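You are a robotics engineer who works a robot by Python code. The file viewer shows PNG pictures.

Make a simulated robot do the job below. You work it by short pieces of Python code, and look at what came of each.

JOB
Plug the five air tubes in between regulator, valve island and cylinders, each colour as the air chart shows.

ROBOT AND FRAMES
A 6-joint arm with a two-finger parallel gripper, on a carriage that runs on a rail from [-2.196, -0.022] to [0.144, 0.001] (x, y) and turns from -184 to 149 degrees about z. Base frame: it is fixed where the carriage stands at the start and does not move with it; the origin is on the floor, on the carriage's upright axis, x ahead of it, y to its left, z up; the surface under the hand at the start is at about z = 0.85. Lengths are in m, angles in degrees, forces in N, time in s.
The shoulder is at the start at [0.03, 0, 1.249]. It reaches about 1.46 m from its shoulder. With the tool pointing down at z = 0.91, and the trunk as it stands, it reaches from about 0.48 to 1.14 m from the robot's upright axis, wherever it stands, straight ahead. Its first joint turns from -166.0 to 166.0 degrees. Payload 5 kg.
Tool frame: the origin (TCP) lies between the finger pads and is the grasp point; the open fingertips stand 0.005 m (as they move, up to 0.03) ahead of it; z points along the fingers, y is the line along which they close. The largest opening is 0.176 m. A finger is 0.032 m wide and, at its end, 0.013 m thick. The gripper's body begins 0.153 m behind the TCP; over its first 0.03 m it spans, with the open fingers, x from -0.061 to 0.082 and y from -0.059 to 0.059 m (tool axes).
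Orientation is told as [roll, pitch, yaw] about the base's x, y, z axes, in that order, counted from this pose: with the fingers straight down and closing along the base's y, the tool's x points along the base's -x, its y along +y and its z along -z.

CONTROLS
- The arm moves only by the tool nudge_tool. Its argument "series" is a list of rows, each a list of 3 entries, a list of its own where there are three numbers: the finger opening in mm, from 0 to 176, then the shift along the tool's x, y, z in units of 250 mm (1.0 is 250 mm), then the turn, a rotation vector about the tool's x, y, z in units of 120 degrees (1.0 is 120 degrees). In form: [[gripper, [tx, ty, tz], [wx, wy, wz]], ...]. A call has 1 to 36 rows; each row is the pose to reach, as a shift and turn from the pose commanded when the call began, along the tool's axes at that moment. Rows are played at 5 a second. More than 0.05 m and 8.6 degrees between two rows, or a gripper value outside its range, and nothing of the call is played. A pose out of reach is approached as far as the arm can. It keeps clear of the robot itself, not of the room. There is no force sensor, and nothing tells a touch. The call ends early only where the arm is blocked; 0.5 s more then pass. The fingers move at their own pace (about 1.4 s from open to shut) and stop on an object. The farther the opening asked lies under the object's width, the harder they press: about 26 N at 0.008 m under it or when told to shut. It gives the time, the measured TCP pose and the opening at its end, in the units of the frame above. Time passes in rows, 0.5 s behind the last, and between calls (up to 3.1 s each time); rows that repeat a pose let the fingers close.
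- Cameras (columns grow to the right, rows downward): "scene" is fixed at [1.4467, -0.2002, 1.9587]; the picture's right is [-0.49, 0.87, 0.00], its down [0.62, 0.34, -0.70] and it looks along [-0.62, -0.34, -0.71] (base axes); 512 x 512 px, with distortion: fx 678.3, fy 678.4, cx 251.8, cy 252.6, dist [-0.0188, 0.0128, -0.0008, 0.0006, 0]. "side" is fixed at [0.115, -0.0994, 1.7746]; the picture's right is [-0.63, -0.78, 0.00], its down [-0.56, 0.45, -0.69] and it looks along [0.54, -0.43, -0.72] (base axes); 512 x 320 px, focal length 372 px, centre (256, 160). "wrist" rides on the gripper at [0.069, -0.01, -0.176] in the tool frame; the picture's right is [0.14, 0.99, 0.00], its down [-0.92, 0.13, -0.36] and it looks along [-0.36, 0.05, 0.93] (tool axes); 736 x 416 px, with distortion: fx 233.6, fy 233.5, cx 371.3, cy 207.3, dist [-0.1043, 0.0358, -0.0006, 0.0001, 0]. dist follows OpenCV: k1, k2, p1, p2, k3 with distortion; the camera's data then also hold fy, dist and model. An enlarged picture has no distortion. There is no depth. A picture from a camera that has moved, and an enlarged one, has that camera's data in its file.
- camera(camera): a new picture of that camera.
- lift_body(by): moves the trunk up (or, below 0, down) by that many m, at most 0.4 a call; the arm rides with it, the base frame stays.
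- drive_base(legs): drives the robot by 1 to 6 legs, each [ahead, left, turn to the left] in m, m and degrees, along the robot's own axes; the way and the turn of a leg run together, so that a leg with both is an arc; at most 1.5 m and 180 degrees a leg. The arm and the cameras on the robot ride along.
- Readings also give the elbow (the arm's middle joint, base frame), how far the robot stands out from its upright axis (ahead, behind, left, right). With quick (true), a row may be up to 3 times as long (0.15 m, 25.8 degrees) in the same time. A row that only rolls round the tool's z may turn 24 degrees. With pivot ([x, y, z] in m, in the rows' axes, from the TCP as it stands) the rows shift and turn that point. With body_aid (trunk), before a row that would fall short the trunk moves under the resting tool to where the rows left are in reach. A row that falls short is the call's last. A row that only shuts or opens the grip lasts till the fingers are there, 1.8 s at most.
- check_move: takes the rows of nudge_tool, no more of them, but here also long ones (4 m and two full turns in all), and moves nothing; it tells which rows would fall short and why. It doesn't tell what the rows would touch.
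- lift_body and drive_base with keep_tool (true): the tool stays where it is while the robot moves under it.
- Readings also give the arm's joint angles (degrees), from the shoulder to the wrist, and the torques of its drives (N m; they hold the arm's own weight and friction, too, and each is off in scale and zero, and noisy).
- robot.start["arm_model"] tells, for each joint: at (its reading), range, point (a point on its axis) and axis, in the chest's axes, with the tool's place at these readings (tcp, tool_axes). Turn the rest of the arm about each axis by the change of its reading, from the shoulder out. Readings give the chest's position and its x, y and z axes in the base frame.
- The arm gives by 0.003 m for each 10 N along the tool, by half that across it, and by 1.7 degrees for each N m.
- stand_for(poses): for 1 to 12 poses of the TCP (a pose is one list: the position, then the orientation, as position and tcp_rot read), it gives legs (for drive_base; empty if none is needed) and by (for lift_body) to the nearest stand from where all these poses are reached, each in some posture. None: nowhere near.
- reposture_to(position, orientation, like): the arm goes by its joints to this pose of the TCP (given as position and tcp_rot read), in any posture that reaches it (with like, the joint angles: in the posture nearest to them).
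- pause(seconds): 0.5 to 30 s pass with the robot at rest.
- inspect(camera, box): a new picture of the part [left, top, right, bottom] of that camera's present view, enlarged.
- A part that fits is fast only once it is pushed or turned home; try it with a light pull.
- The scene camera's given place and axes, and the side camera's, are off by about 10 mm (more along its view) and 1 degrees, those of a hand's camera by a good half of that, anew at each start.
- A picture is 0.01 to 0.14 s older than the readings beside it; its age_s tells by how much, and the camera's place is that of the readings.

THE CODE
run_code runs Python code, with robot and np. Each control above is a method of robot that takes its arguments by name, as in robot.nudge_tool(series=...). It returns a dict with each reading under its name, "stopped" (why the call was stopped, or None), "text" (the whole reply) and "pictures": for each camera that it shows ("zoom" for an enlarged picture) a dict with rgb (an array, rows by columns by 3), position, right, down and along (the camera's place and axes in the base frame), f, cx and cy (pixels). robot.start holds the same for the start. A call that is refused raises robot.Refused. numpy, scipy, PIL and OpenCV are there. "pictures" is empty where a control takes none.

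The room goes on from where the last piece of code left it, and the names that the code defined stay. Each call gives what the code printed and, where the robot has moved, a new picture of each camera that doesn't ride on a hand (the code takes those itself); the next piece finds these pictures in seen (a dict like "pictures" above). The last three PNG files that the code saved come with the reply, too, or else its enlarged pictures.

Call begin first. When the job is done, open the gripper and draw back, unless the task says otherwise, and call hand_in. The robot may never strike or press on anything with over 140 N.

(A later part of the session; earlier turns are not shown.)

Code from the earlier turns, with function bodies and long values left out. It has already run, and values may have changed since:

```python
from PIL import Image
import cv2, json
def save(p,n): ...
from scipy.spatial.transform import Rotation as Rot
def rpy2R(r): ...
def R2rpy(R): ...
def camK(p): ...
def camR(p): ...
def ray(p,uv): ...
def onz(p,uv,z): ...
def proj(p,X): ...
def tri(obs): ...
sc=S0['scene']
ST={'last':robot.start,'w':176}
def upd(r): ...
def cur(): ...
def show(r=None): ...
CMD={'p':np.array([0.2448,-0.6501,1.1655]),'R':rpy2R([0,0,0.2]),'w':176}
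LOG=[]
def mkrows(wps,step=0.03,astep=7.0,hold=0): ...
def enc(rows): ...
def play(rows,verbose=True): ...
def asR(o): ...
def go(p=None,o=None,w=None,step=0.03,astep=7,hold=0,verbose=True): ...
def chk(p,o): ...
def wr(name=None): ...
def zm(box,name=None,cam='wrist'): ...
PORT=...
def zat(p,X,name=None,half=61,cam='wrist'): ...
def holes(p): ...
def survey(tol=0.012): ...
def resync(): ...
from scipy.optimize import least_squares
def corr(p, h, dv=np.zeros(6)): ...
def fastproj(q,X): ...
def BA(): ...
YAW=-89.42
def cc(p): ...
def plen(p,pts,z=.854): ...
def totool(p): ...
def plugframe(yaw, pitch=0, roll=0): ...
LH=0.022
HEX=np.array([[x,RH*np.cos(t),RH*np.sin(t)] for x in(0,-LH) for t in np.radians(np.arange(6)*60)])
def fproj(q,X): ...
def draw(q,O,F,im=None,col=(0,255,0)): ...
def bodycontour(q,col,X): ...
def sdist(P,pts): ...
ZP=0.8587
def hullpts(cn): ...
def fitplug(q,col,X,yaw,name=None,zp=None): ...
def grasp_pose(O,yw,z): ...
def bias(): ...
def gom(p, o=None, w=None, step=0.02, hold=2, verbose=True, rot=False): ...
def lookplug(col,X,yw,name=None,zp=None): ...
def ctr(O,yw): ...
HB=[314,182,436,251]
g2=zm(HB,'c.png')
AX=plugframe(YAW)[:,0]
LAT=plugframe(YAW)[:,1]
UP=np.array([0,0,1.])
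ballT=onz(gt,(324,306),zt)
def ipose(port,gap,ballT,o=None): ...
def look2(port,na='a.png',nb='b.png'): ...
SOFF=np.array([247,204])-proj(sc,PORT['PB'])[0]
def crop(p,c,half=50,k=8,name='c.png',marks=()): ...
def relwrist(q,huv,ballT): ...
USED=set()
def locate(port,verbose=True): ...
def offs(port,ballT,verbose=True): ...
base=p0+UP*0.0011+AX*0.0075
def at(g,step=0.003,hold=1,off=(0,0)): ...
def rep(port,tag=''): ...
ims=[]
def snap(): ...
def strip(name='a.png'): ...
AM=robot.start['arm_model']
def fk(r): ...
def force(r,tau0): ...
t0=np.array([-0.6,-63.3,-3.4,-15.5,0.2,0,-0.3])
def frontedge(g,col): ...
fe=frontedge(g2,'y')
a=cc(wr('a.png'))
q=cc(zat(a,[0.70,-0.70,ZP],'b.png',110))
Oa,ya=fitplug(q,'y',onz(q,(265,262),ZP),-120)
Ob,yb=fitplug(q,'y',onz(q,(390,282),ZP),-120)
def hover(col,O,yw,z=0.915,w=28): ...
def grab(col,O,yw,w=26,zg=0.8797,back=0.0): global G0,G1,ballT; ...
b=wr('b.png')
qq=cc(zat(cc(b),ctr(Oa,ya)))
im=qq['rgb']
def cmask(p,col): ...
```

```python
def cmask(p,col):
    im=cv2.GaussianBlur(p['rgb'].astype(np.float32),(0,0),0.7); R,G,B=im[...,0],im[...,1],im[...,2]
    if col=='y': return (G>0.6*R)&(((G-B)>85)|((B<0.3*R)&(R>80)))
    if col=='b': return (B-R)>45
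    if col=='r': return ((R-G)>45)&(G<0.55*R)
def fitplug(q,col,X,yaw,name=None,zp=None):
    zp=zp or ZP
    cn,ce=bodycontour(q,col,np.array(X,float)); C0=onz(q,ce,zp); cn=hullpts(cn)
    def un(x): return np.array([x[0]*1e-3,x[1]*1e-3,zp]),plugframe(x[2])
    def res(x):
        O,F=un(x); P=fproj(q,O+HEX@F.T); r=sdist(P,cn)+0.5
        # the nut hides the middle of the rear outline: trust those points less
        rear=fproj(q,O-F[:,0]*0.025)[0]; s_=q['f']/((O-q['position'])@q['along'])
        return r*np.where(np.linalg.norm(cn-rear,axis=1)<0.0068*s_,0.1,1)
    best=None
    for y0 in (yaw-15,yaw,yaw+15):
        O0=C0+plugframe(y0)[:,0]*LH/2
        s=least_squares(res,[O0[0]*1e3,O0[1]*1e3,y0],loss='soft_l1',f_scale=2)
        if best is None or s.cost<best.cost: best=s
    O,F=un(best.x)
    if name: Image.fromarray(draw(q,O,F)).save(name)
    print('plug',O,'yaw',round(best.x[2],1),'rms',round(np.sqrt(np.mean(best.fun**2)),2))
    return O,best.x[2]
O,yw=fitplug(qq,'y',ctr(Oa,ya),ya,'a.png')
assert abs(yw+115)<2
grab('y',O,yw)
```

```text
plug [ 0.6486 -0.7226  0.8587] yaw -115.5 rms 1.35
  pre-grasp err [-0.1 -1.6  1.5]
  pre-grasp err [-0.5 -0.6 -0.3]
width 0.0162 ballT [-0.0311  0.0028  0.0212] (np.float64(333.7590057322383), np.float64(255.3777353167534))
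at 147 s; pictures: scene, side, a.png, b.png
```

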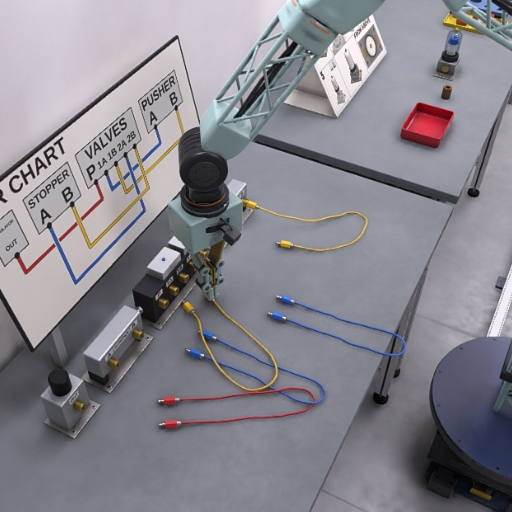

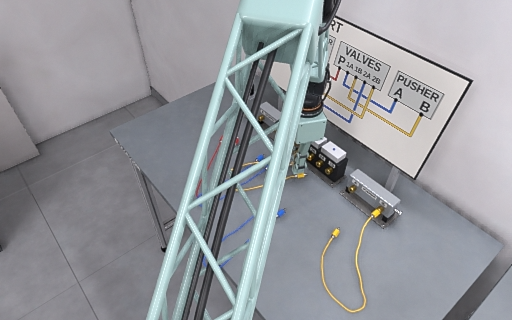

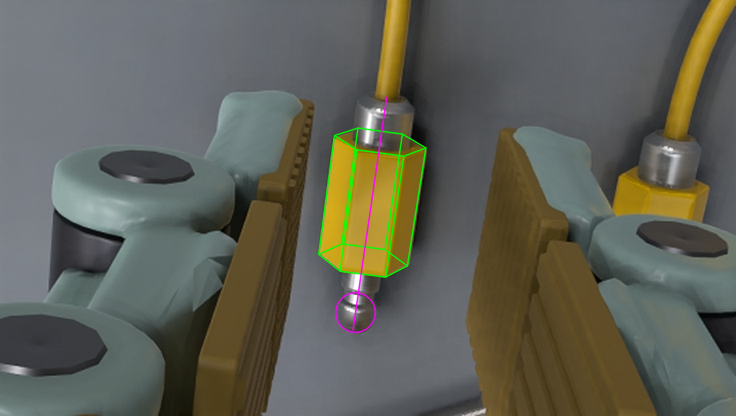

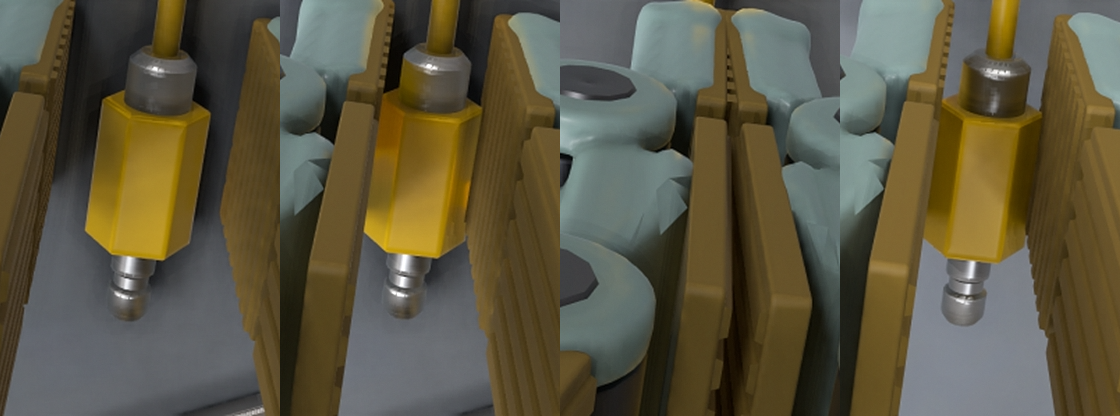

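```python
show()
go(CMD['p']+UP*0.02,w=40,hold=3)
a=cc(wr('a.png')); q=cc(zat(a,ctr(O,yw),'b.png'))
for l in LOG[-7:]: print(l[4]['position'],l[4]['tcp_rot'],l[4]['width'],l[4]['joint torques'],l[4]['t'])
```

```text
t 146.6 pos [0.6565, -0.7047, 0.9001] rot [-0.1, 0.2, -115.4] w 0.0 stop None q [55.5, 54.1, 0.0, 90.9, 0.3, 35.1, 59.8]
t 147.6 pos [ 0.6556 -0.7045  0.9218] rot [-0.1, 0.2, -115.4] w 0.0399 err mm [ 1.3 -1.3  1.7] deg [0.22 0.   0.06]
[0.6576, -0.7055, 0.9167] [0.0, 0.2, -115.4] 0.0275 [0.08, -71.21, -3.18, -18.98, 0.4, 0.05, -0.32] 141.8
[0.6566, -0.704, 0.8888] [-0.1, 0.2, -115.5] 0.0263 [0.13, -70.55, -3.9, -17.38, 0.2, 0.02, -0.3] 142.8
[0.6554, -0.7026, 0.8782] [-0.1, 0.2, -115.5] 0.0263 [-0.71, -70.67, -3.4, -17.35, 0.12, 0.0, -0.34] 143.6
[0.6558, -0.7036, 0.88] [-0.1, 0.2, -115.5] 0.0263 [-0.34, -70.93, -3.12, -17.67, 0.19, -0.15, -0.41] 144.1
[0.6559, -0.7036, 0.8799] [-0.1, 0.2, -115.5] 0.0162 [-0.68, -71.23, -3.22, -17.74, 0.36, 0.06, -0.44] 145.4
[0.6565, -0.7047, 0.9001] [-0.1, 0.2, -115.4] 0.0 [-0.06, -70.6, -3.79, -19.47, 0.06, 0.13, -0.32] 146.6
[0.6556, -0.7045, 0.9218] [-0.1, 0.2, -115.4] 0.0399 [0.31, -69.81, -3.13, -19.51, 0.24, 0.11, -0.45] 147.6
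at 148 s; pictures: scene, side, a.png, b.png
```

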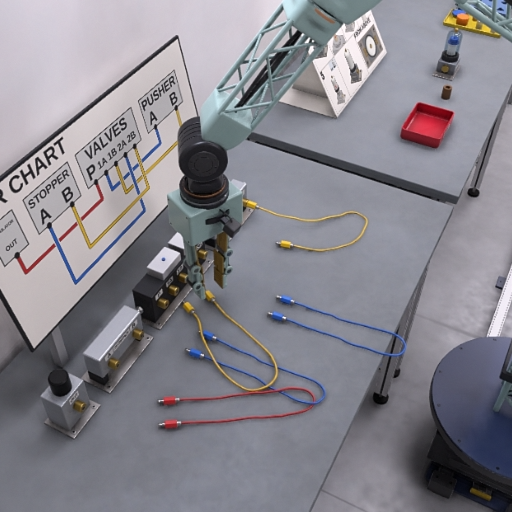

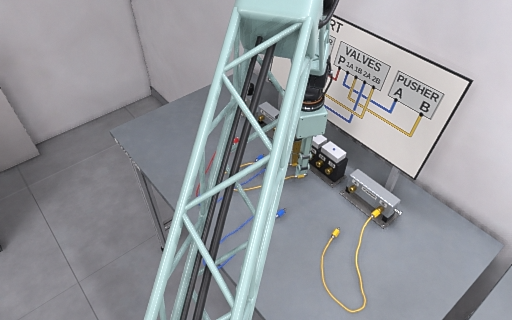

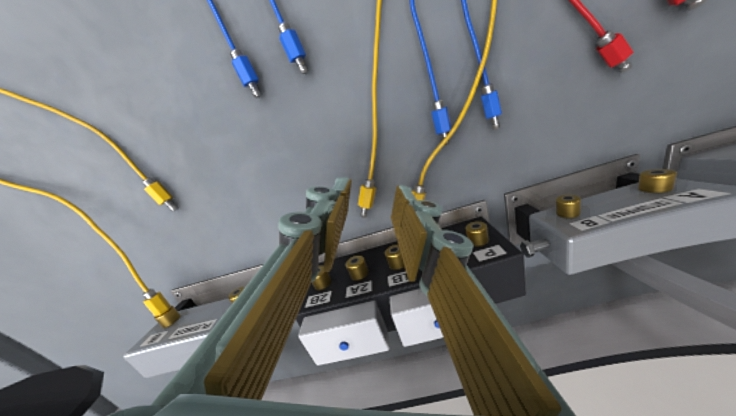

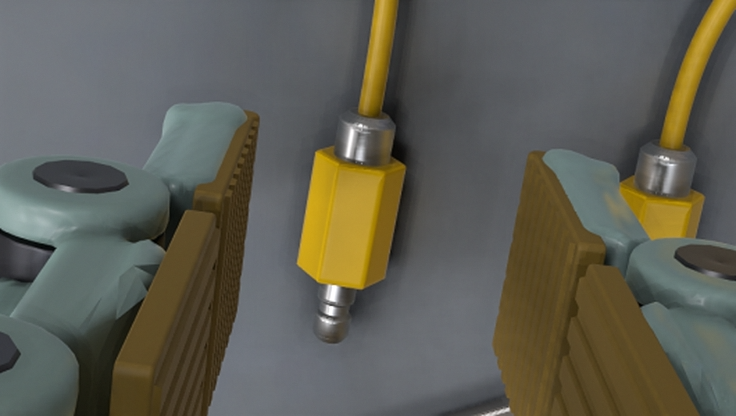

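```python
def grab(col,O,yw,w=24,zg=0.8765,back=0.0,lift=0.02):
    global ballT,G0,G1,G2
    O=O-plugframe(yw)[:,0]*back
    p,R=grasp_pose(O,yw,0.890); gom(p,R,w=w,step=0.01,verbose=False)
    p,R=grasp_pose(O,yw,0.883); gom(p,R,step=0.005,hold=1,verbose=False)
    for i in range(3):
        e=p-cur()[0]; print('  pre-grasp err',np.round(e*1e3,1))
        if np.linalg.norm(e[:2])<0.0016: break
        go(CMD['p']+e*0.7,hold=1,verbose=False)
    bz=np.mean([l[0][2]-l[2][2] for l in LOG[-3:]]); tau=np.array(ST['last']['joint torques'])
    go([CMD['p'][0],CMD['p'][1],zg+bz],step=0.003,hold=1,verbose=False); print('  down z',cur()[0][2],'F',np.round(force(ST['last'],tau),1))
    G0=zm(HB); go(w=0,hold=5,verbose=False); G1=zm(HB); zt=cur()[0][2]-ZP; print('  shut z',cur()[0][2],'F',np.round(force(ST['last'],tau),1),'w',ST['last']['width'])
    zt=0.5*(zt+0.0191)
    go(CMD['p']+UP*lift,step=0.005,hold=1,verbose=False); G2=zm(HB)
    Image.fromarray(np.hstack([g['rgb'][:,200:480] for g in (G0,G1,G2,g2)])).save('b.png')
    print('width',ST['last']['width']); assert ST['last']['width']>0.011
    fe=frontedge(G2,col); X=onz(totool(G2),fe,zt-0.007); ballT=np.array([X[0]-0.0113,0.0028,zt]); print('ballT',ballT,fe)
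O,yw=fitplug(q,'y',ctr(O,yw),yw,'a.png')
grab('y',O,yw)
```

```text
plug [ 0.6445 -0.722   0.8587] yaw -117.7 rms 1.41
  pre-grasp err [-1.  -0.5  0.8]
  down z 0.8791 F [ 0.6  0.  -6.5]
  shut z 0.8782 F [ 0.2 -0.3 -3.8] w 0.0162
width 0.0162
ballT [-0.0302  0.0028  0.0193] (np.float64(332.9357516500354), np.float64(261.4759137034416))
at 154 s; pictures: scene, side, a.png, b.png
```

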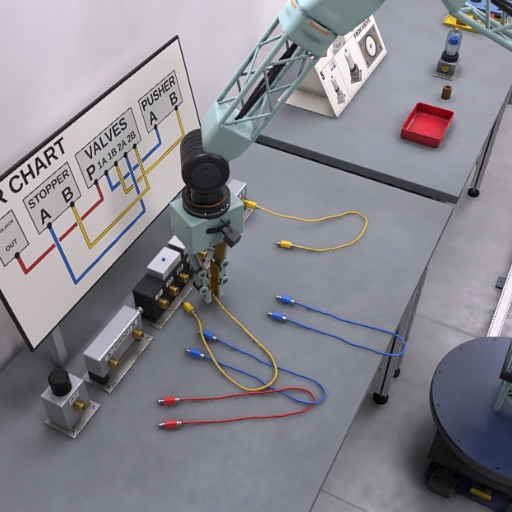

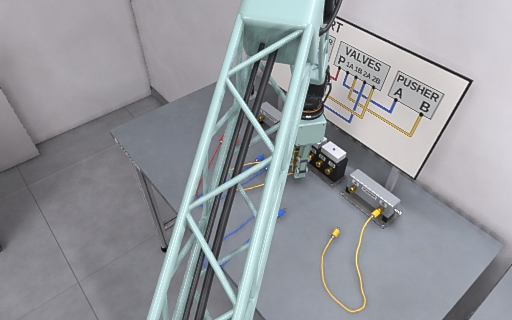

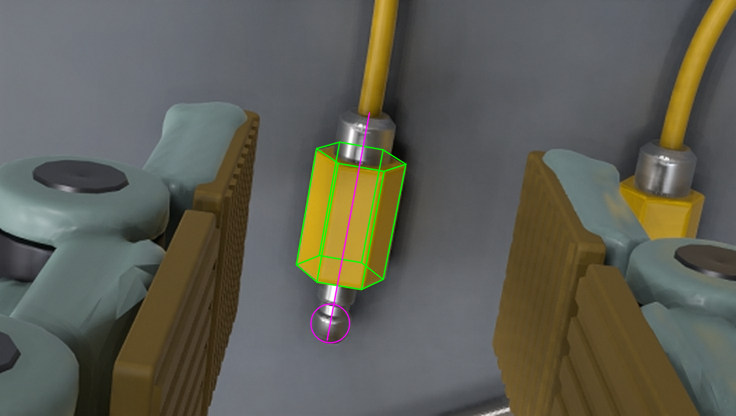

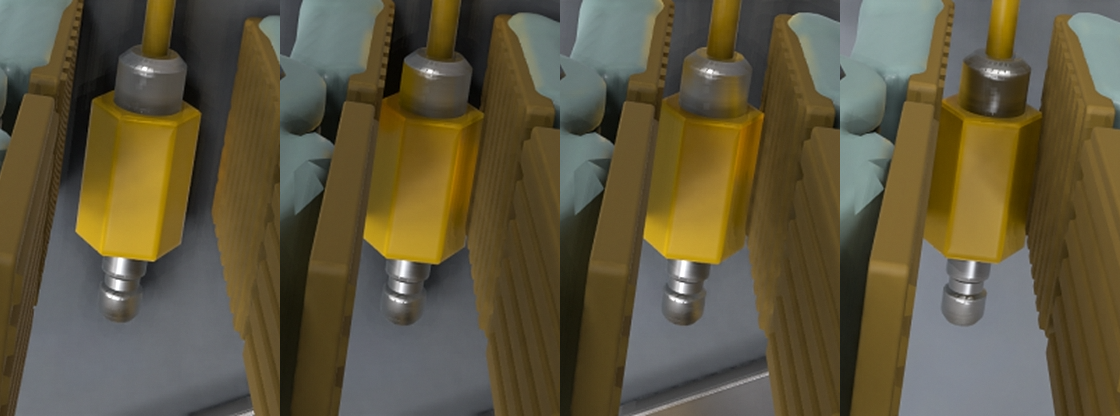

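```python
def meas(port):
    P,R,sn=locate(port,False); d=PORT[port]-(P+R@ballT); return np.array([d@AX-0.0035,d@LAT,d[2]]),sn
def align(port,o=None,n=5):
    global base,TAU0
    p,R=ipose(port,0.03,ballT,o); gom(p,R,step=0.02,hold=1,verbose=False,rot=True)
    p,R=ipose(port,0.012,ballT,o); gom(p,None,step=0.008,hold=1,verbose=False)
    est=[];taus=[]
    for i in range(n):
        of,sn=meas(port); assert ST['last']['width']>0.011
        est.append(CMD['p']+AX*of[0]+LAT*of[1]+UP*of[2]); taus.append(ST['last']['joint torques'])
        print('  ',np.round(of*1e3,1),sn,ST['last']['tcp_rot'])
        base=np.mean(est,0)
        at([0.007,0.012][i%2] if i<n-1 else 0.006,step=0.005)
    TAU0=np.mean(taus,0); print('  scatter',np.round(np.std(est,0)*1e3,2))
    ims.clear(); snap(); strip()
go(CMD['p']+np.array([0,0.03,0.022]),step=0.015)
align('2B'); q,z=look2('2B')
```

```text
t 154.7 pos [ 0.653  -0.6752  0.9183] rot [0.0, -0.1, -117.9] w 0.0162 err mm [ 0.7 -2.1  0. ] deg [-0.09  0.05 -0.21]
   [10.1 -0.5  1.4] ['P', '1A', '2B', 'PA'] [0.0, 0.4, -89.5]
   [ 6.5 -0.6 -1.1] ['P', '1A', '2B', 'PA'] [0.0, 0.3, -89.5]
   [11.   0.9  1.9] ['P', '1A', '2B', 'PA'] [0.0, 0.2, -89.5]
   [ 7.4 -0.7  0.1] ['P', '1A', '2B', 'PA'] [0.0, 0.4, -89.6]
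   [12.8 -1.7 -0.4] ['P', '1A', '2B', 'PA'] [0.0, 0.3, -89.5]
  scatter [0.83 0.53 0.79]
at 161 s; pictures: scene, side, a.png, b.png
```

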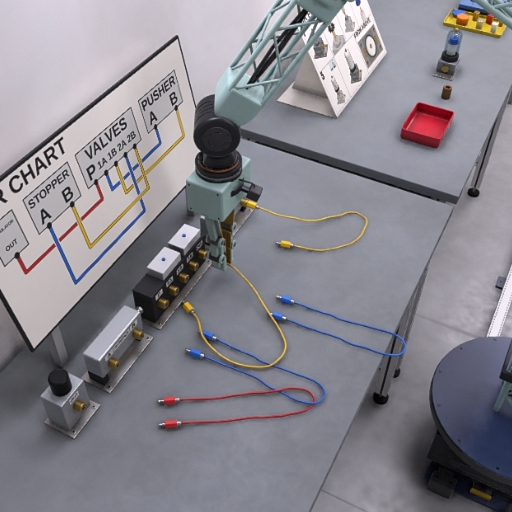

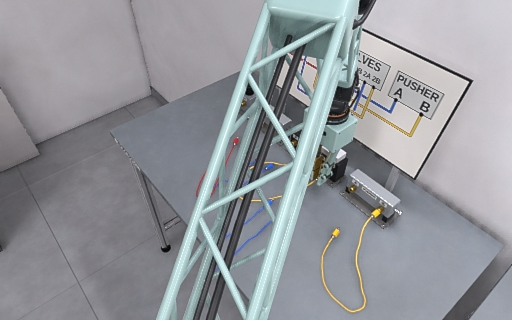

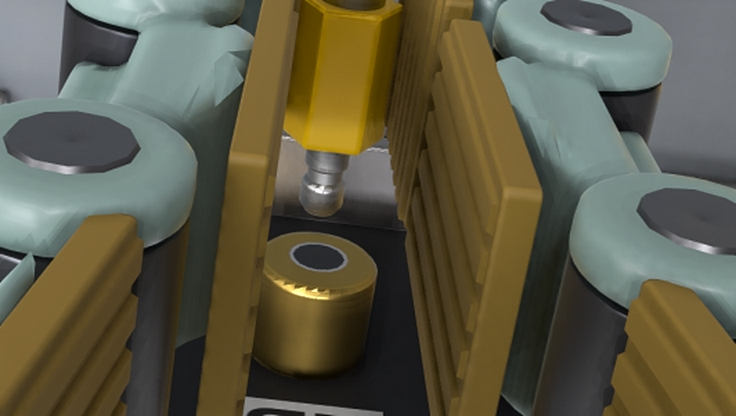

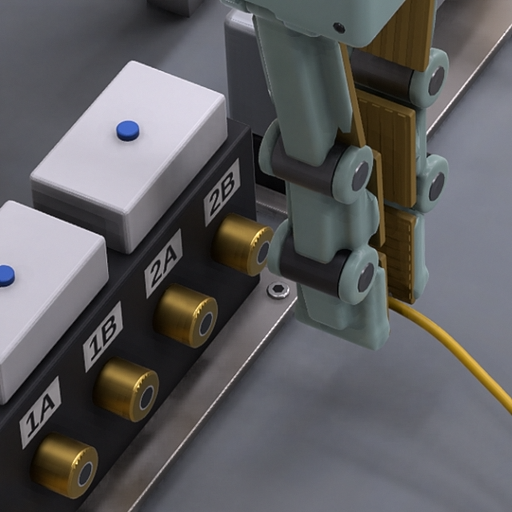

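```python
def st(g,**k):
    r=at(g,**k); F=force(r,TAU0); P,R=cur(); gp=(PORT[TARGET]-(P+R@ballT))@AX-0.0035
    print('  cmd',round(g*1e3,1),'gap',round(gp*1e3,1),'F',np.round(F,1),'w',r['width']); return F,gp
def push(port):
    global TARGET; TARGET=port
    for attempt in range(3):
        st(0.002); F,gp=st(-0.002); 
        if F[0]<9: F,gp=st(-0.005)
        snap()
        if F[0]<11 and gp<-0.0015: break
        print('  tip not in, back off'); at(0.006)
    else:
        strip(); raise RuntimeError('no entry')
    g=-0.005
    while g>-0.0245:
        g-=0.0035 if g>-0.014 else 0.002
        F,gp=st(g)
        if g>-0.016: snap()
        if F[0]>21: break
    snap(); gseat=gp
    assert gp<-0.0115, 'not deep enough'
    gn=g+F[0]/3400*1.0
    g=gn
    for i in range(6):
        g+=0.0015; F,gp=st(g)
        if F[0]<-7.5: break
    snap(); print('  pull moved it',round((gp-gseat)*1e3,1),'mm (reading)')
    gn=g+F[0]/3400
    F,gp=st(gn-0.004); F,gp=st(gn); snap(); strip()
def release(port):
    go(w=24,hold=3,verbose=False); USED.add(port)
    go(CMD['p']+UP*0.025-AX*0.002,step=0.007,verbose=False); go(CMD['p']+UP*0.035-AX*0.02,step=0.02,verbose=False); go(w=70,hold=2)
    a=cc(wr('b.png')); q=zat(a,PORT[port]-AX*0.01,'c.png'); return a
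push('2B')
```

```text
cmd 2.0 gap 0.7 F [0.  0.7 0.2] w 0.0162
  cmd -2.0 gap -0.8 F [-0.1 -0.1  0.5] w 0.0162
  cmd -5.0 gap -4.3 F [ 1.4 -3.4  0.2] w 0.0162
  cmd -8.5 gap -5.3 F [ 3.4 -3.   1.4] w 0.0162
  cmd -12.0 gap -9.4 F [ 6.5 -3.3 -0.8] w 0.0162
  cmd -15.5 gap -11.1 F [11.1 -3.5 -2.8] w 0.0162
  cmd -17.5 gap -13.1 F [ 9.7 -3.9 -0.9] w 0.0162
  cmd -19.5 gap -15.7 F [13.1 -3.2 -0.4] w 0.0162
  cmd -21.5 gap -15.9 F [18.5 -4.8  0.9] w 0.0162
  cmd -23.5 gap -15.8 F [21.8 -6.8  0.1] w 0.0162
  cmd -15.6 gap -15.8 F [ 4.1 -5.3 -0.5] w 0.0162
  cmd -14.1 gap -15.9 F [-3.8 -6.3  1.9] w 0.0162
  cmd -12.6 gap -15.8 F [-7.8 -5.3  1.2] w 0.0162
  pull moved it -0.1 mm (reading)
  cmd -18.9 gap -15.9 F [12.6 -4.1 -2.4] w 0.0162
  cmd -14.9 gap -15.9 F [-0.3 -5.3  1.7] w 0.0162
at 171 s; pictures: scene, side, a.png
```

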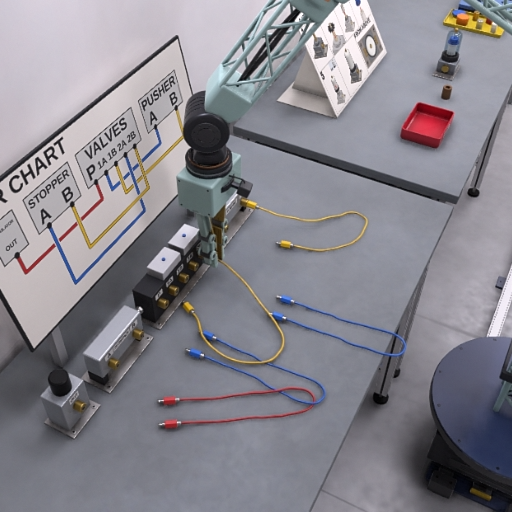

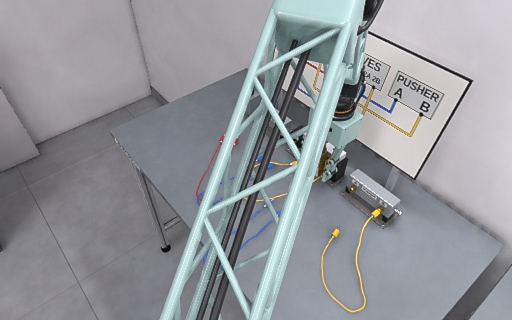

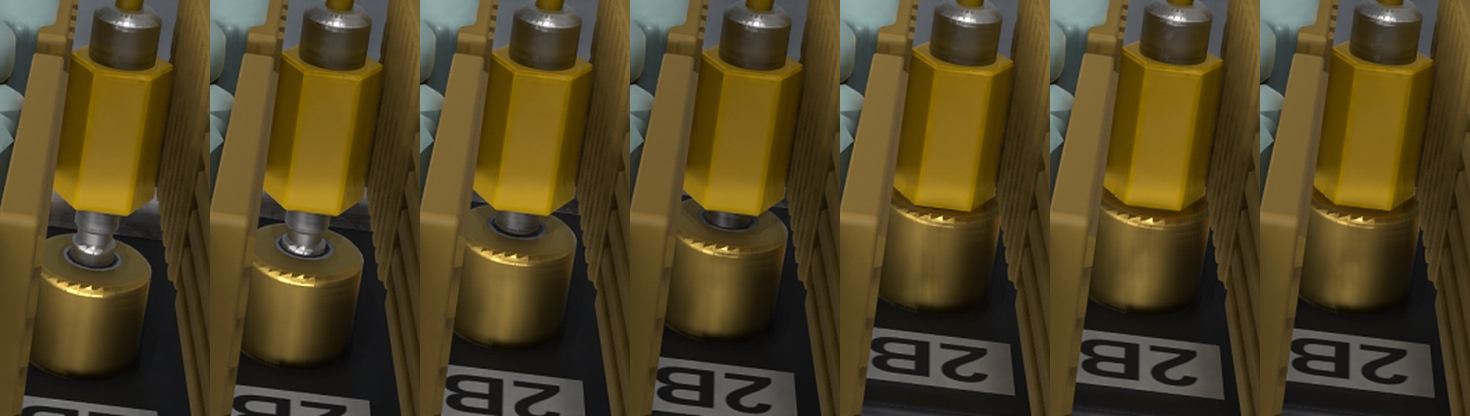

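```python
a=release('2B')
go([0.70,-0.69,0.97],[0,0,-105],w=100,step=0.04,hold=2)
a=cc(wr('a.png')); q=cc(zat(a,ctr(Ob,yb))); Ob,yb=fitplug(q,'y',ctr(Ob,yb),yb,'b.png')
```

```text
t 175.4 pos [ 0.5817 -0.7169  0.9806] rot [0.3, 0.1, -89.2] w 0.0702 err mm [ 3.  -1.6 -0.1] deg [ 0.02 -0.25  0.01]
t 177.0 pos [ 0.7003 -0.6924  0.9686] rot [-0.3, 0.4, -105.2] w 0.0998 err mm [ 0.3 -2.4 -1.4] deg [ 0.46  0.19 -0.2 ]
plug [ 0.6939 -0.7447  0.8587] yaw -116.3 rms 1.31
at 177 s; pictures: scene, side, c.png, a.png, b.png
```

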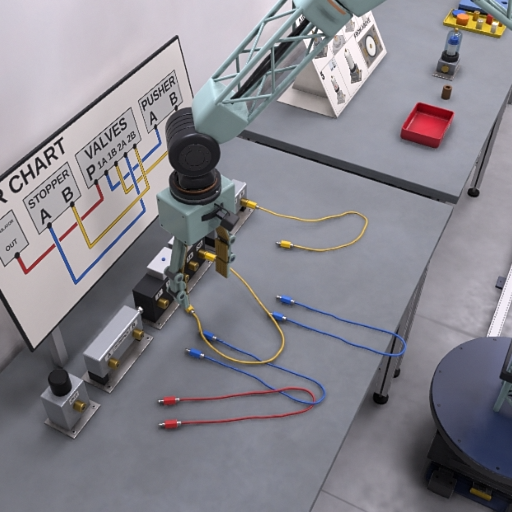

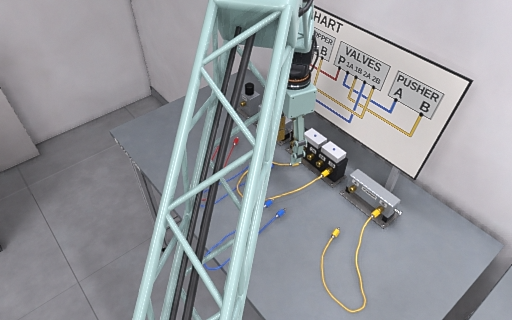

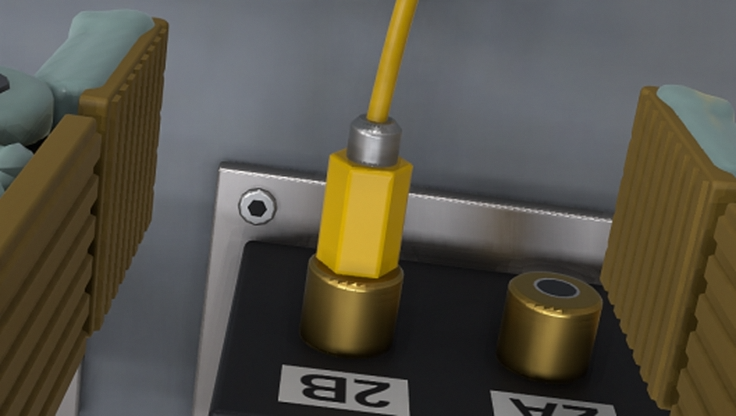

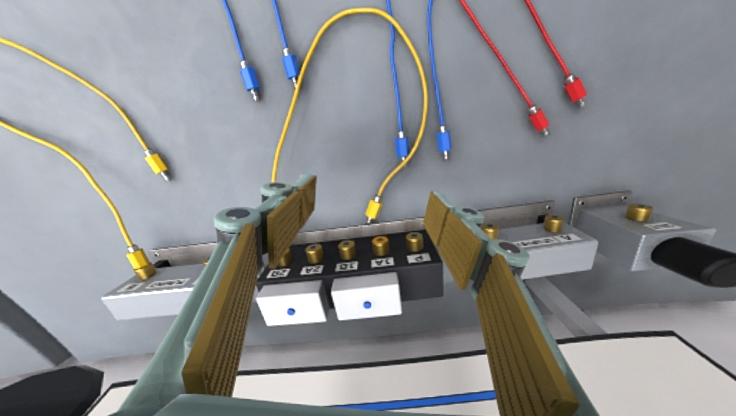

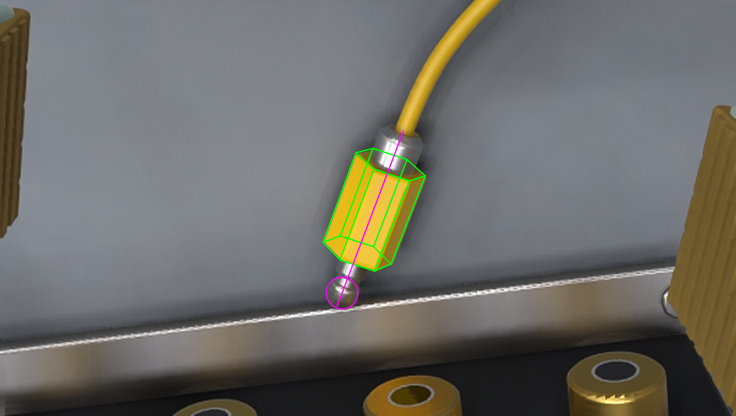

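```python
C=ctr(Ob,yb); yg=-100; Og=C+plugframe(yg)[:,0]*(LH/2-0.003)
p,R=grasp_pose(Og,yg,0.95); gom(p,R,w=28,hold=2,verbose=False)
p[2]=0.945; gom(p,R,verbose=True)
O2,y2=lookplug('y',C,yb,'a.png'); C=0.5*(C+ctr(O2,y2)); Og=C+plugframe(yg)[:,0]*(LH/2-0.003)
p,R=grasp_pose(Og,yg,0.915); gom(p,R,step=0.008)
b=wr('b.png'); u,v=proj(sc,PORT['1A'])[0]+SOFF; z=zm([u-42,v-42,u+42,v+42],'c.png','scene')
```

```text
t 178.6 pos [ 0.6974 -0.7227  0.9454] rot [0.1, 0.0, -100.2] w 0.0279 err mm [-0.9 -3.  -0.5] deg [-0.02 -0.1  -0.2 ]
plug [ 0.6939 -0.743   0.8587] yaw -115.7 rms 1.79
t 180.1 pos [ 0.7006 -0.7217  0.914 ] rot [0.1, 0.0, -100.2] w 0.0279 err mm [ 0.7 -2.4 -1.5] deg [-0.02 -0.1  -0.2 ]
at 180 s; pictures: scene, side, a.png, b.png, c.png
```

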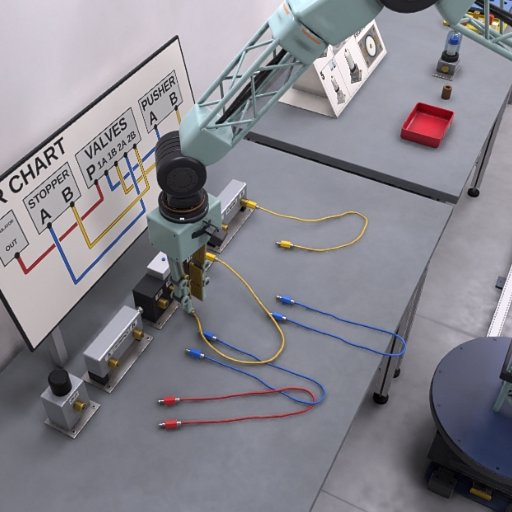

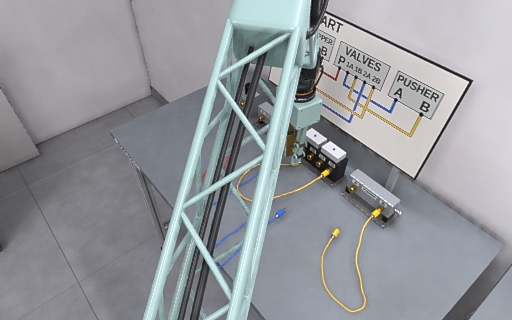

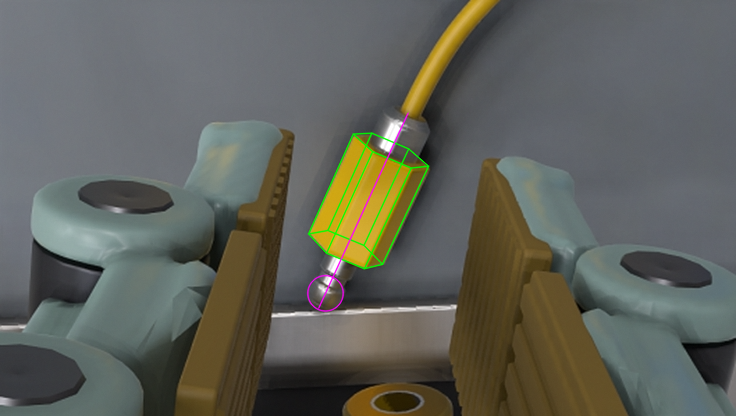

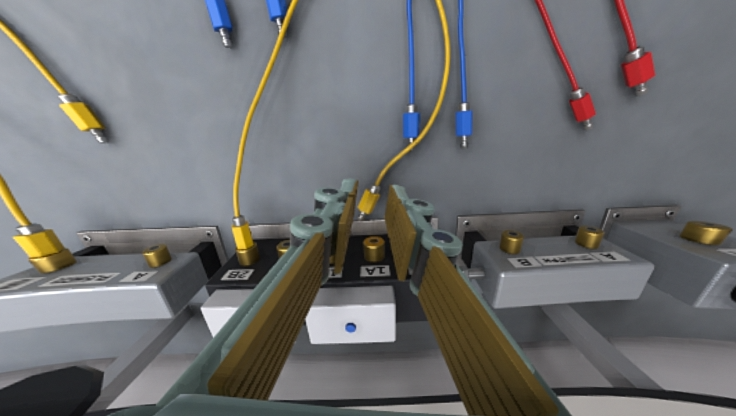

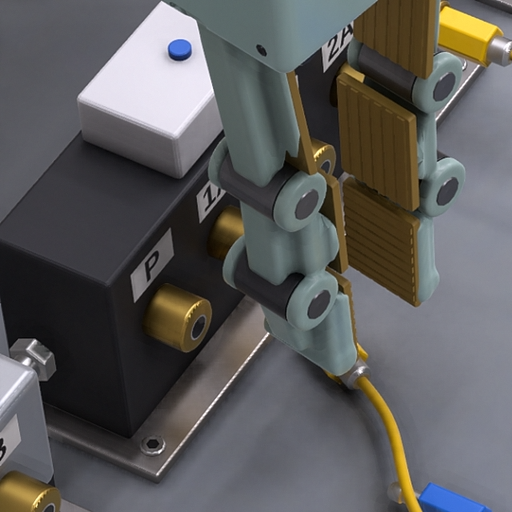

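```python
grab('y',Og,yg,w=28,lift=0.012)
go(CMD['p']+np.array([0.005,0.035,0.003]),step=0.01); go(CMD['p']+UP*0.035,step=0.015)
g=zm(HB,'c.png'); print(frontedge(g,'y'))
```

```text
pre-grasp err [-1.9 -0.3  0.2]
  pre-grasp err [ 2.1 -0.6  1.4]
  pre-grasp err [ 0.4 -0.4 -0.9]
  down z 0.8788 F [ 1.5  0.4 -5.1]
  shut z 0.8775 F [ 1.2  0.6 -4.5] w 0.0159
width 0.0159
ballT [-0.0333  0.0028  0.0189] (np.float64(330.13590572811665), np.float64(282.215513125062))
t 187.7 pos [ 0.7063 -0.6883  0.8916] rot [-0.1, 0.0, -100.2] w 0.0159 err mm [ 3.1 -3.1 -0.1] deg [ 0.02  0.1  -0.2 ]
t 188.8 pos [ 0.7049 -0.6865  0.9249] rot [-0.2, 0.1, -100.3] w 0.0159 err mm [ 1.7 -1.3 -1.8] deg [ 0.13  0.18 -0.3 ]
(np.float64(330.192742959559), np.float64(281.7944965958595))
at 189 s; pictures: scene, side, b.png, c.png
```

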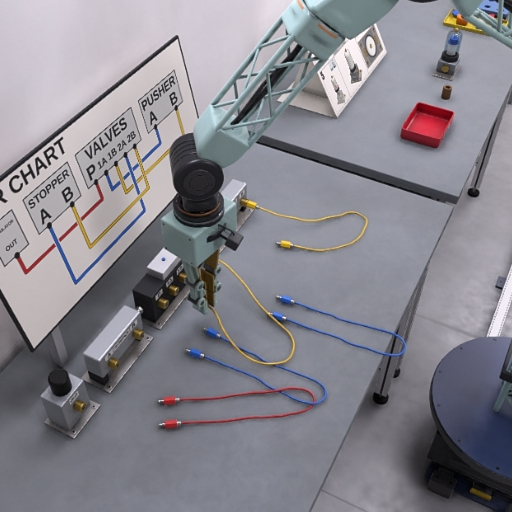

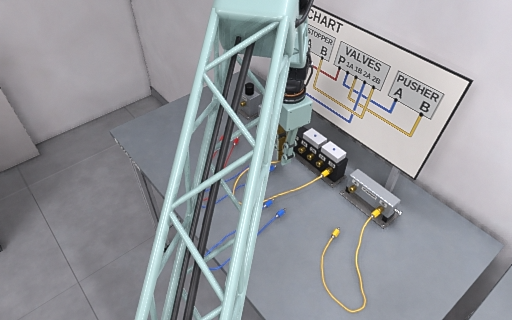

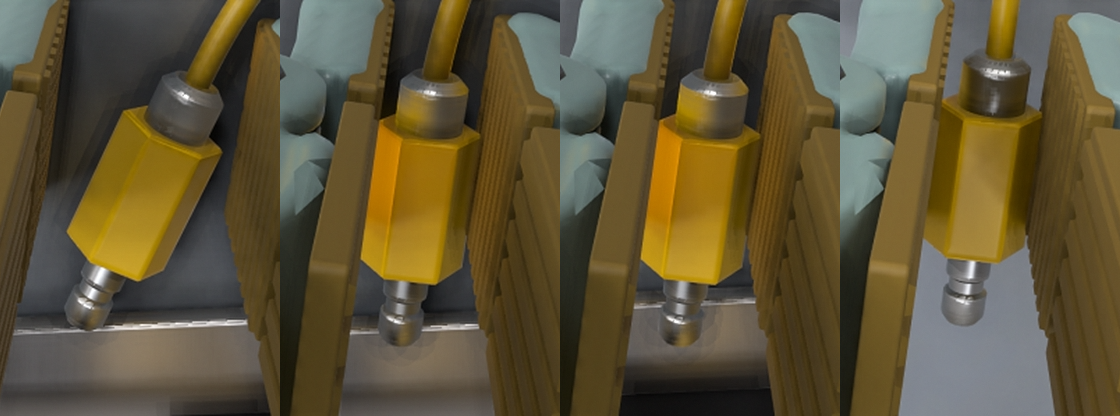

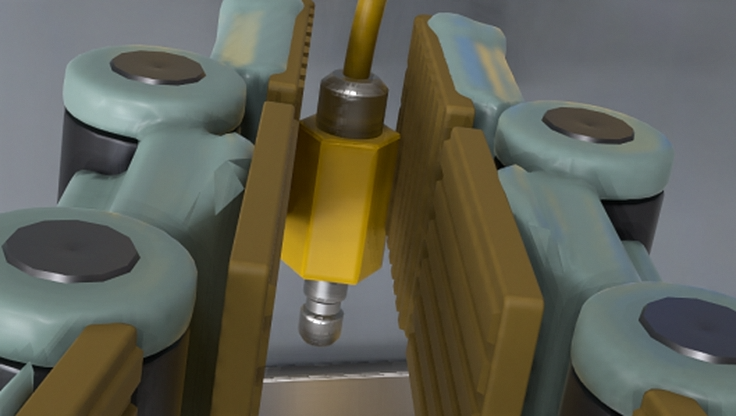

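```python
ballT[1]=0.0023
go([0.78,-0.68,0.945],[0,0,-92],step=0.02,verbose=False); go([0.86,-0.68,0.93],[0,0,YAW],step=0.02)
align('SB'); q,z=look2('SB')
```

```text
t 191.4 pos [ 0.8622 -0.6807  0.9286] rot [-0.3, -0.1, -89.5] w 0.0159 err mm [ 2.2 -0.7 -1.4] deg [-0.1   0.3  -0.08]
   [ 9.   3.7 -1. ] ['OUT', 'SB', 'P', '1A', '1B', '2A'] [0.3, 0.1, -89.5]
   [ 9.2 -2.5  2.4] ['OUT', 'SB', 'P', '1A', '1B'] [0.2, 0.2, -89.5]
   [13.2 -2.4  0.8] ['OUT', 'SB', 'P', '1A', '1B', '2A'] [0.4, 0.0, -89.4]
   [ 7.7 -0.1 -0. ] ['OUT', 'SB', 'P', '1A', '1B', '2A'] [0.2, 0.3, -89.5]
   [10.5 -1.6 -0.5] ['OUT', 'SB', 'P', '1A', '1B', '2A'] [0.3, 0.0, -89.4]
  scatter [1.34 1.06 0.85]
at 197 s; pictures: scene, side, a.png, b.png
```

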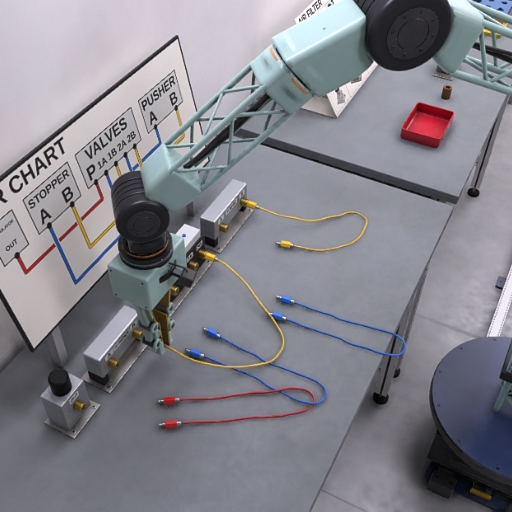

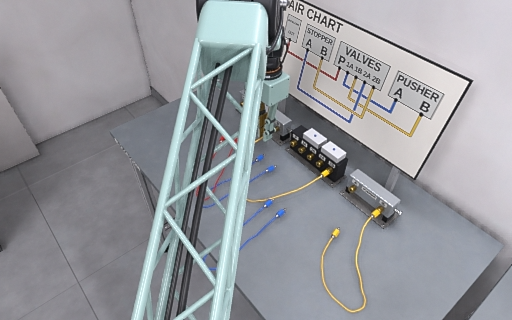

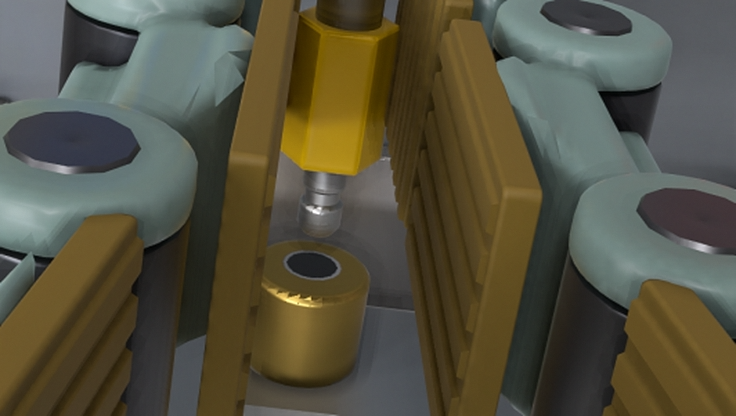

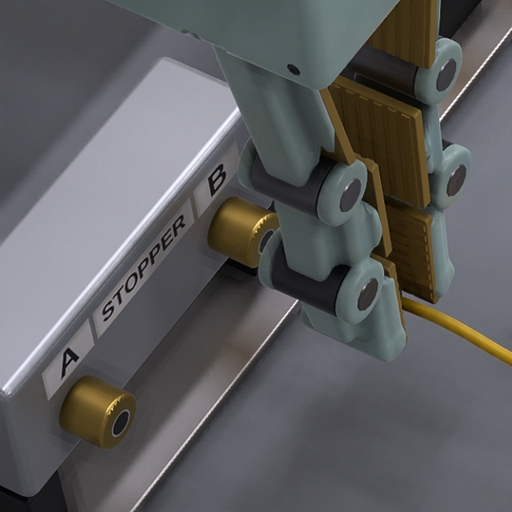

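```python
push('SB')
```

```text
cmd 2.0 gap 2.6 F [ 0.2 -0.2  0.6] w 0.0159
  cmd -2.0 gap -3.6 F [ 0.  -0.4  1.1] w 0.0159
  cmd -5.0 gap -5.0 F [2.  0.2 1.1] w 0.0159
  cmd -8.5 gap -8.1 F [ 4.  -2.6  1.5] w 0.0159
  cmd -12.0 gap -9.1 F [ 8.5 -2.3  2.2] w 0.0159
  cmd -15.5 gap -12.0 F [ 9.7 -1.2  1.4] w 0.0159
  cmd -17.5 gap -14.1 F [10.  -1.4  3.9] w 0.0159
  cmd -19.5 gap -14.4 F [13.1 -1.3  3.1] w 0.0159
  cmd -21.5 gap -14.5 F [18.6  0.6  2.7] w 0.0159
  cmd -23.5 gap -17.2 F [21.7 -1.   4.6] w 0.0159
  cmd -15.6 gap -17.3 F [ 3.4 -5.2  4.8] w 0.0159
  cmd -14.1 gap -17.2 F [-2.2 -5.1  8. ] w 0.0159
  cmd -12.6 gap -17.3 F [-5.6 -3.9  7.1] w 0.0159
  cmd -11.1 gap -17.2 F [-8.9 -3.   7.2] w 0.0159
  pull moved it -0.0 mm (reading)
  cmd -17.7 gap -17.2 F [ 4.2 -0.6  1.7] w 0.0159
  cmd -13.7 gap -17.3 F [-1.  -3.4  3.2] w 0.0159
at 207 s; pictures: scene, side, a.png
```

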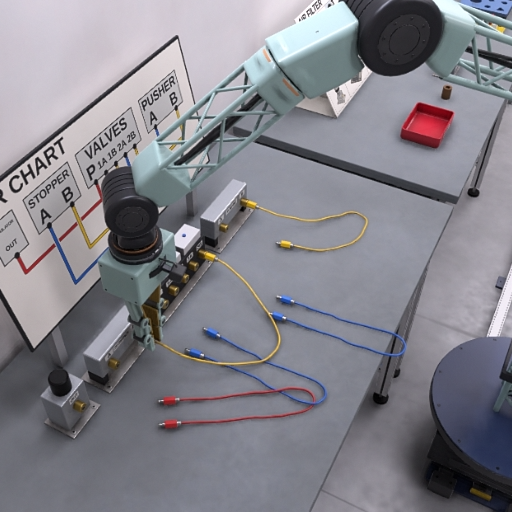

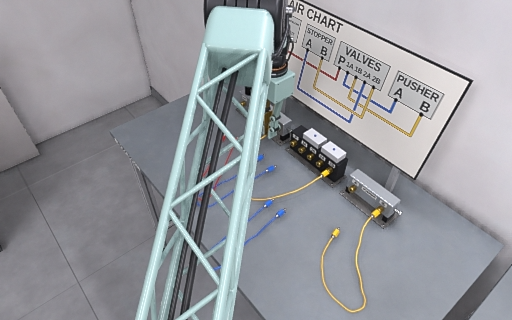

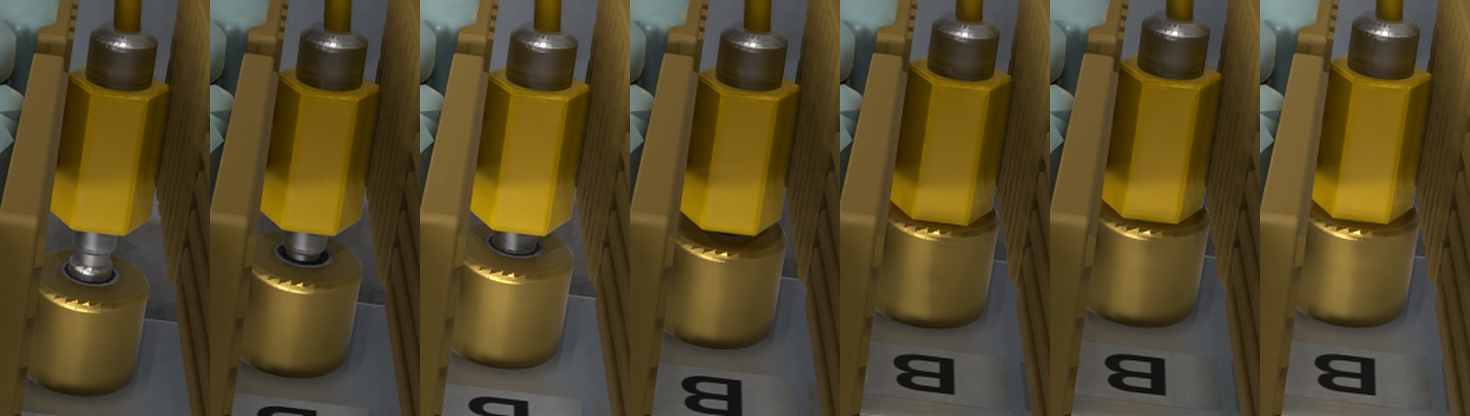

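```python
a=release('SB')
go([0.80,-0.62,0.97],[0,0,-90],w=130,step=0.04,hold=2)
a=cc(wr('a.png')); q=cc(zat(a,[0.80,-0.60,ZP],'b.png',170))
```

```text
t 211.5 pos [ 0.8308 -0.711   0.9822] rot [0.3, 0.3, -89.3] w 0.07 err mm [ 1.6 -2.3  0.5] deg [0.2  0.   0.04]
t 212.8 pos [ 0.7994 -0.6232  0.972 ] rot [0.3, 0.0, -90.3] w 0.1295 err mm [-0.6 -3.2  2. ] deg [-0.  -0.3 -0.3]
at 213 s; pictures: scene, side, c.png, a.png, b.png
```

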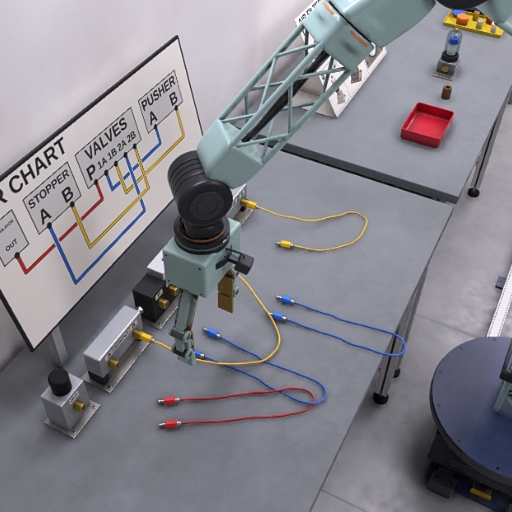

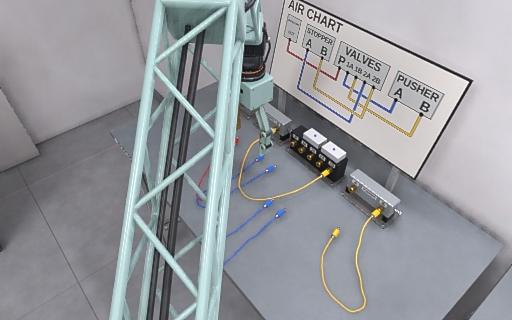

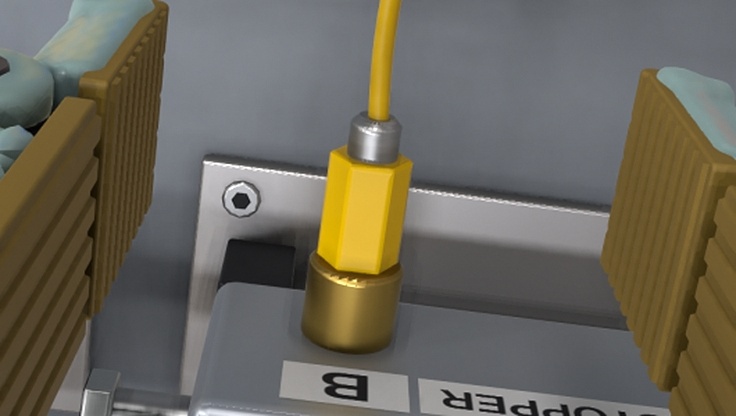

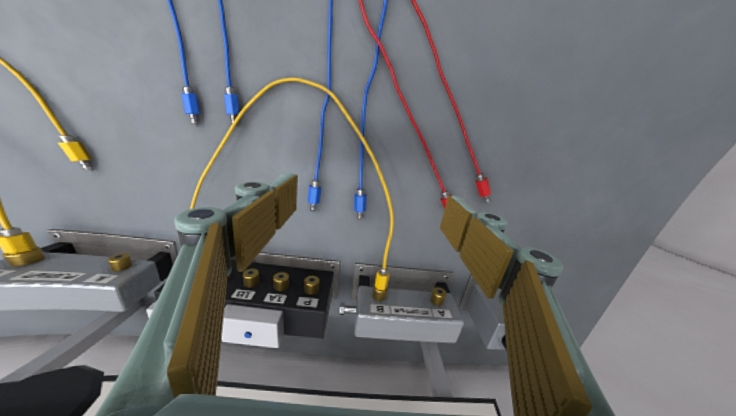

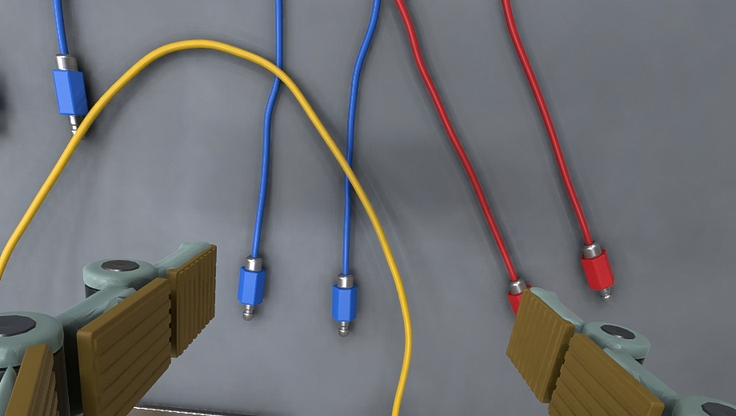

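```python
Oa,ya=fitplug(q,'b',onz(q,(252,285),ZP),-90); Ob,yb=fitplug(q,'b',onz(q,(344,303),ZP),-90)
O,yw=hover('b',Oa,ya)
assert abs(yw-ya)<5
grab('b',O,yw); ballT[1]=0.0023
```

```text
plug [ 0.7318 -0.6649  0.8587] yaw -93.8 rms 0.83
plug [ 0.7936 -0.6683  0.8587] yaw -84.2 rms 0.73
plug [ 0.7322 -0.6661  0.8587] yaw -93.1 rms 1.19
to go [-1.7267 -3.152   1.4   ] 0.9
  pre-grasp err [1.1 0.  2.4]
  down z 0.8793 F [ 3.6  2.9 -8.2]
  shut z 0.878 F [ 1.1  0.9 -6.4] w 0.0161
width 0.0161
ballT [-0.0299  0.0028  0.0192] (np.float64(333.25356490407137), np.float64(259.12174145132303))
at 221 s; pictures: scene, side, a.png, b.png
```

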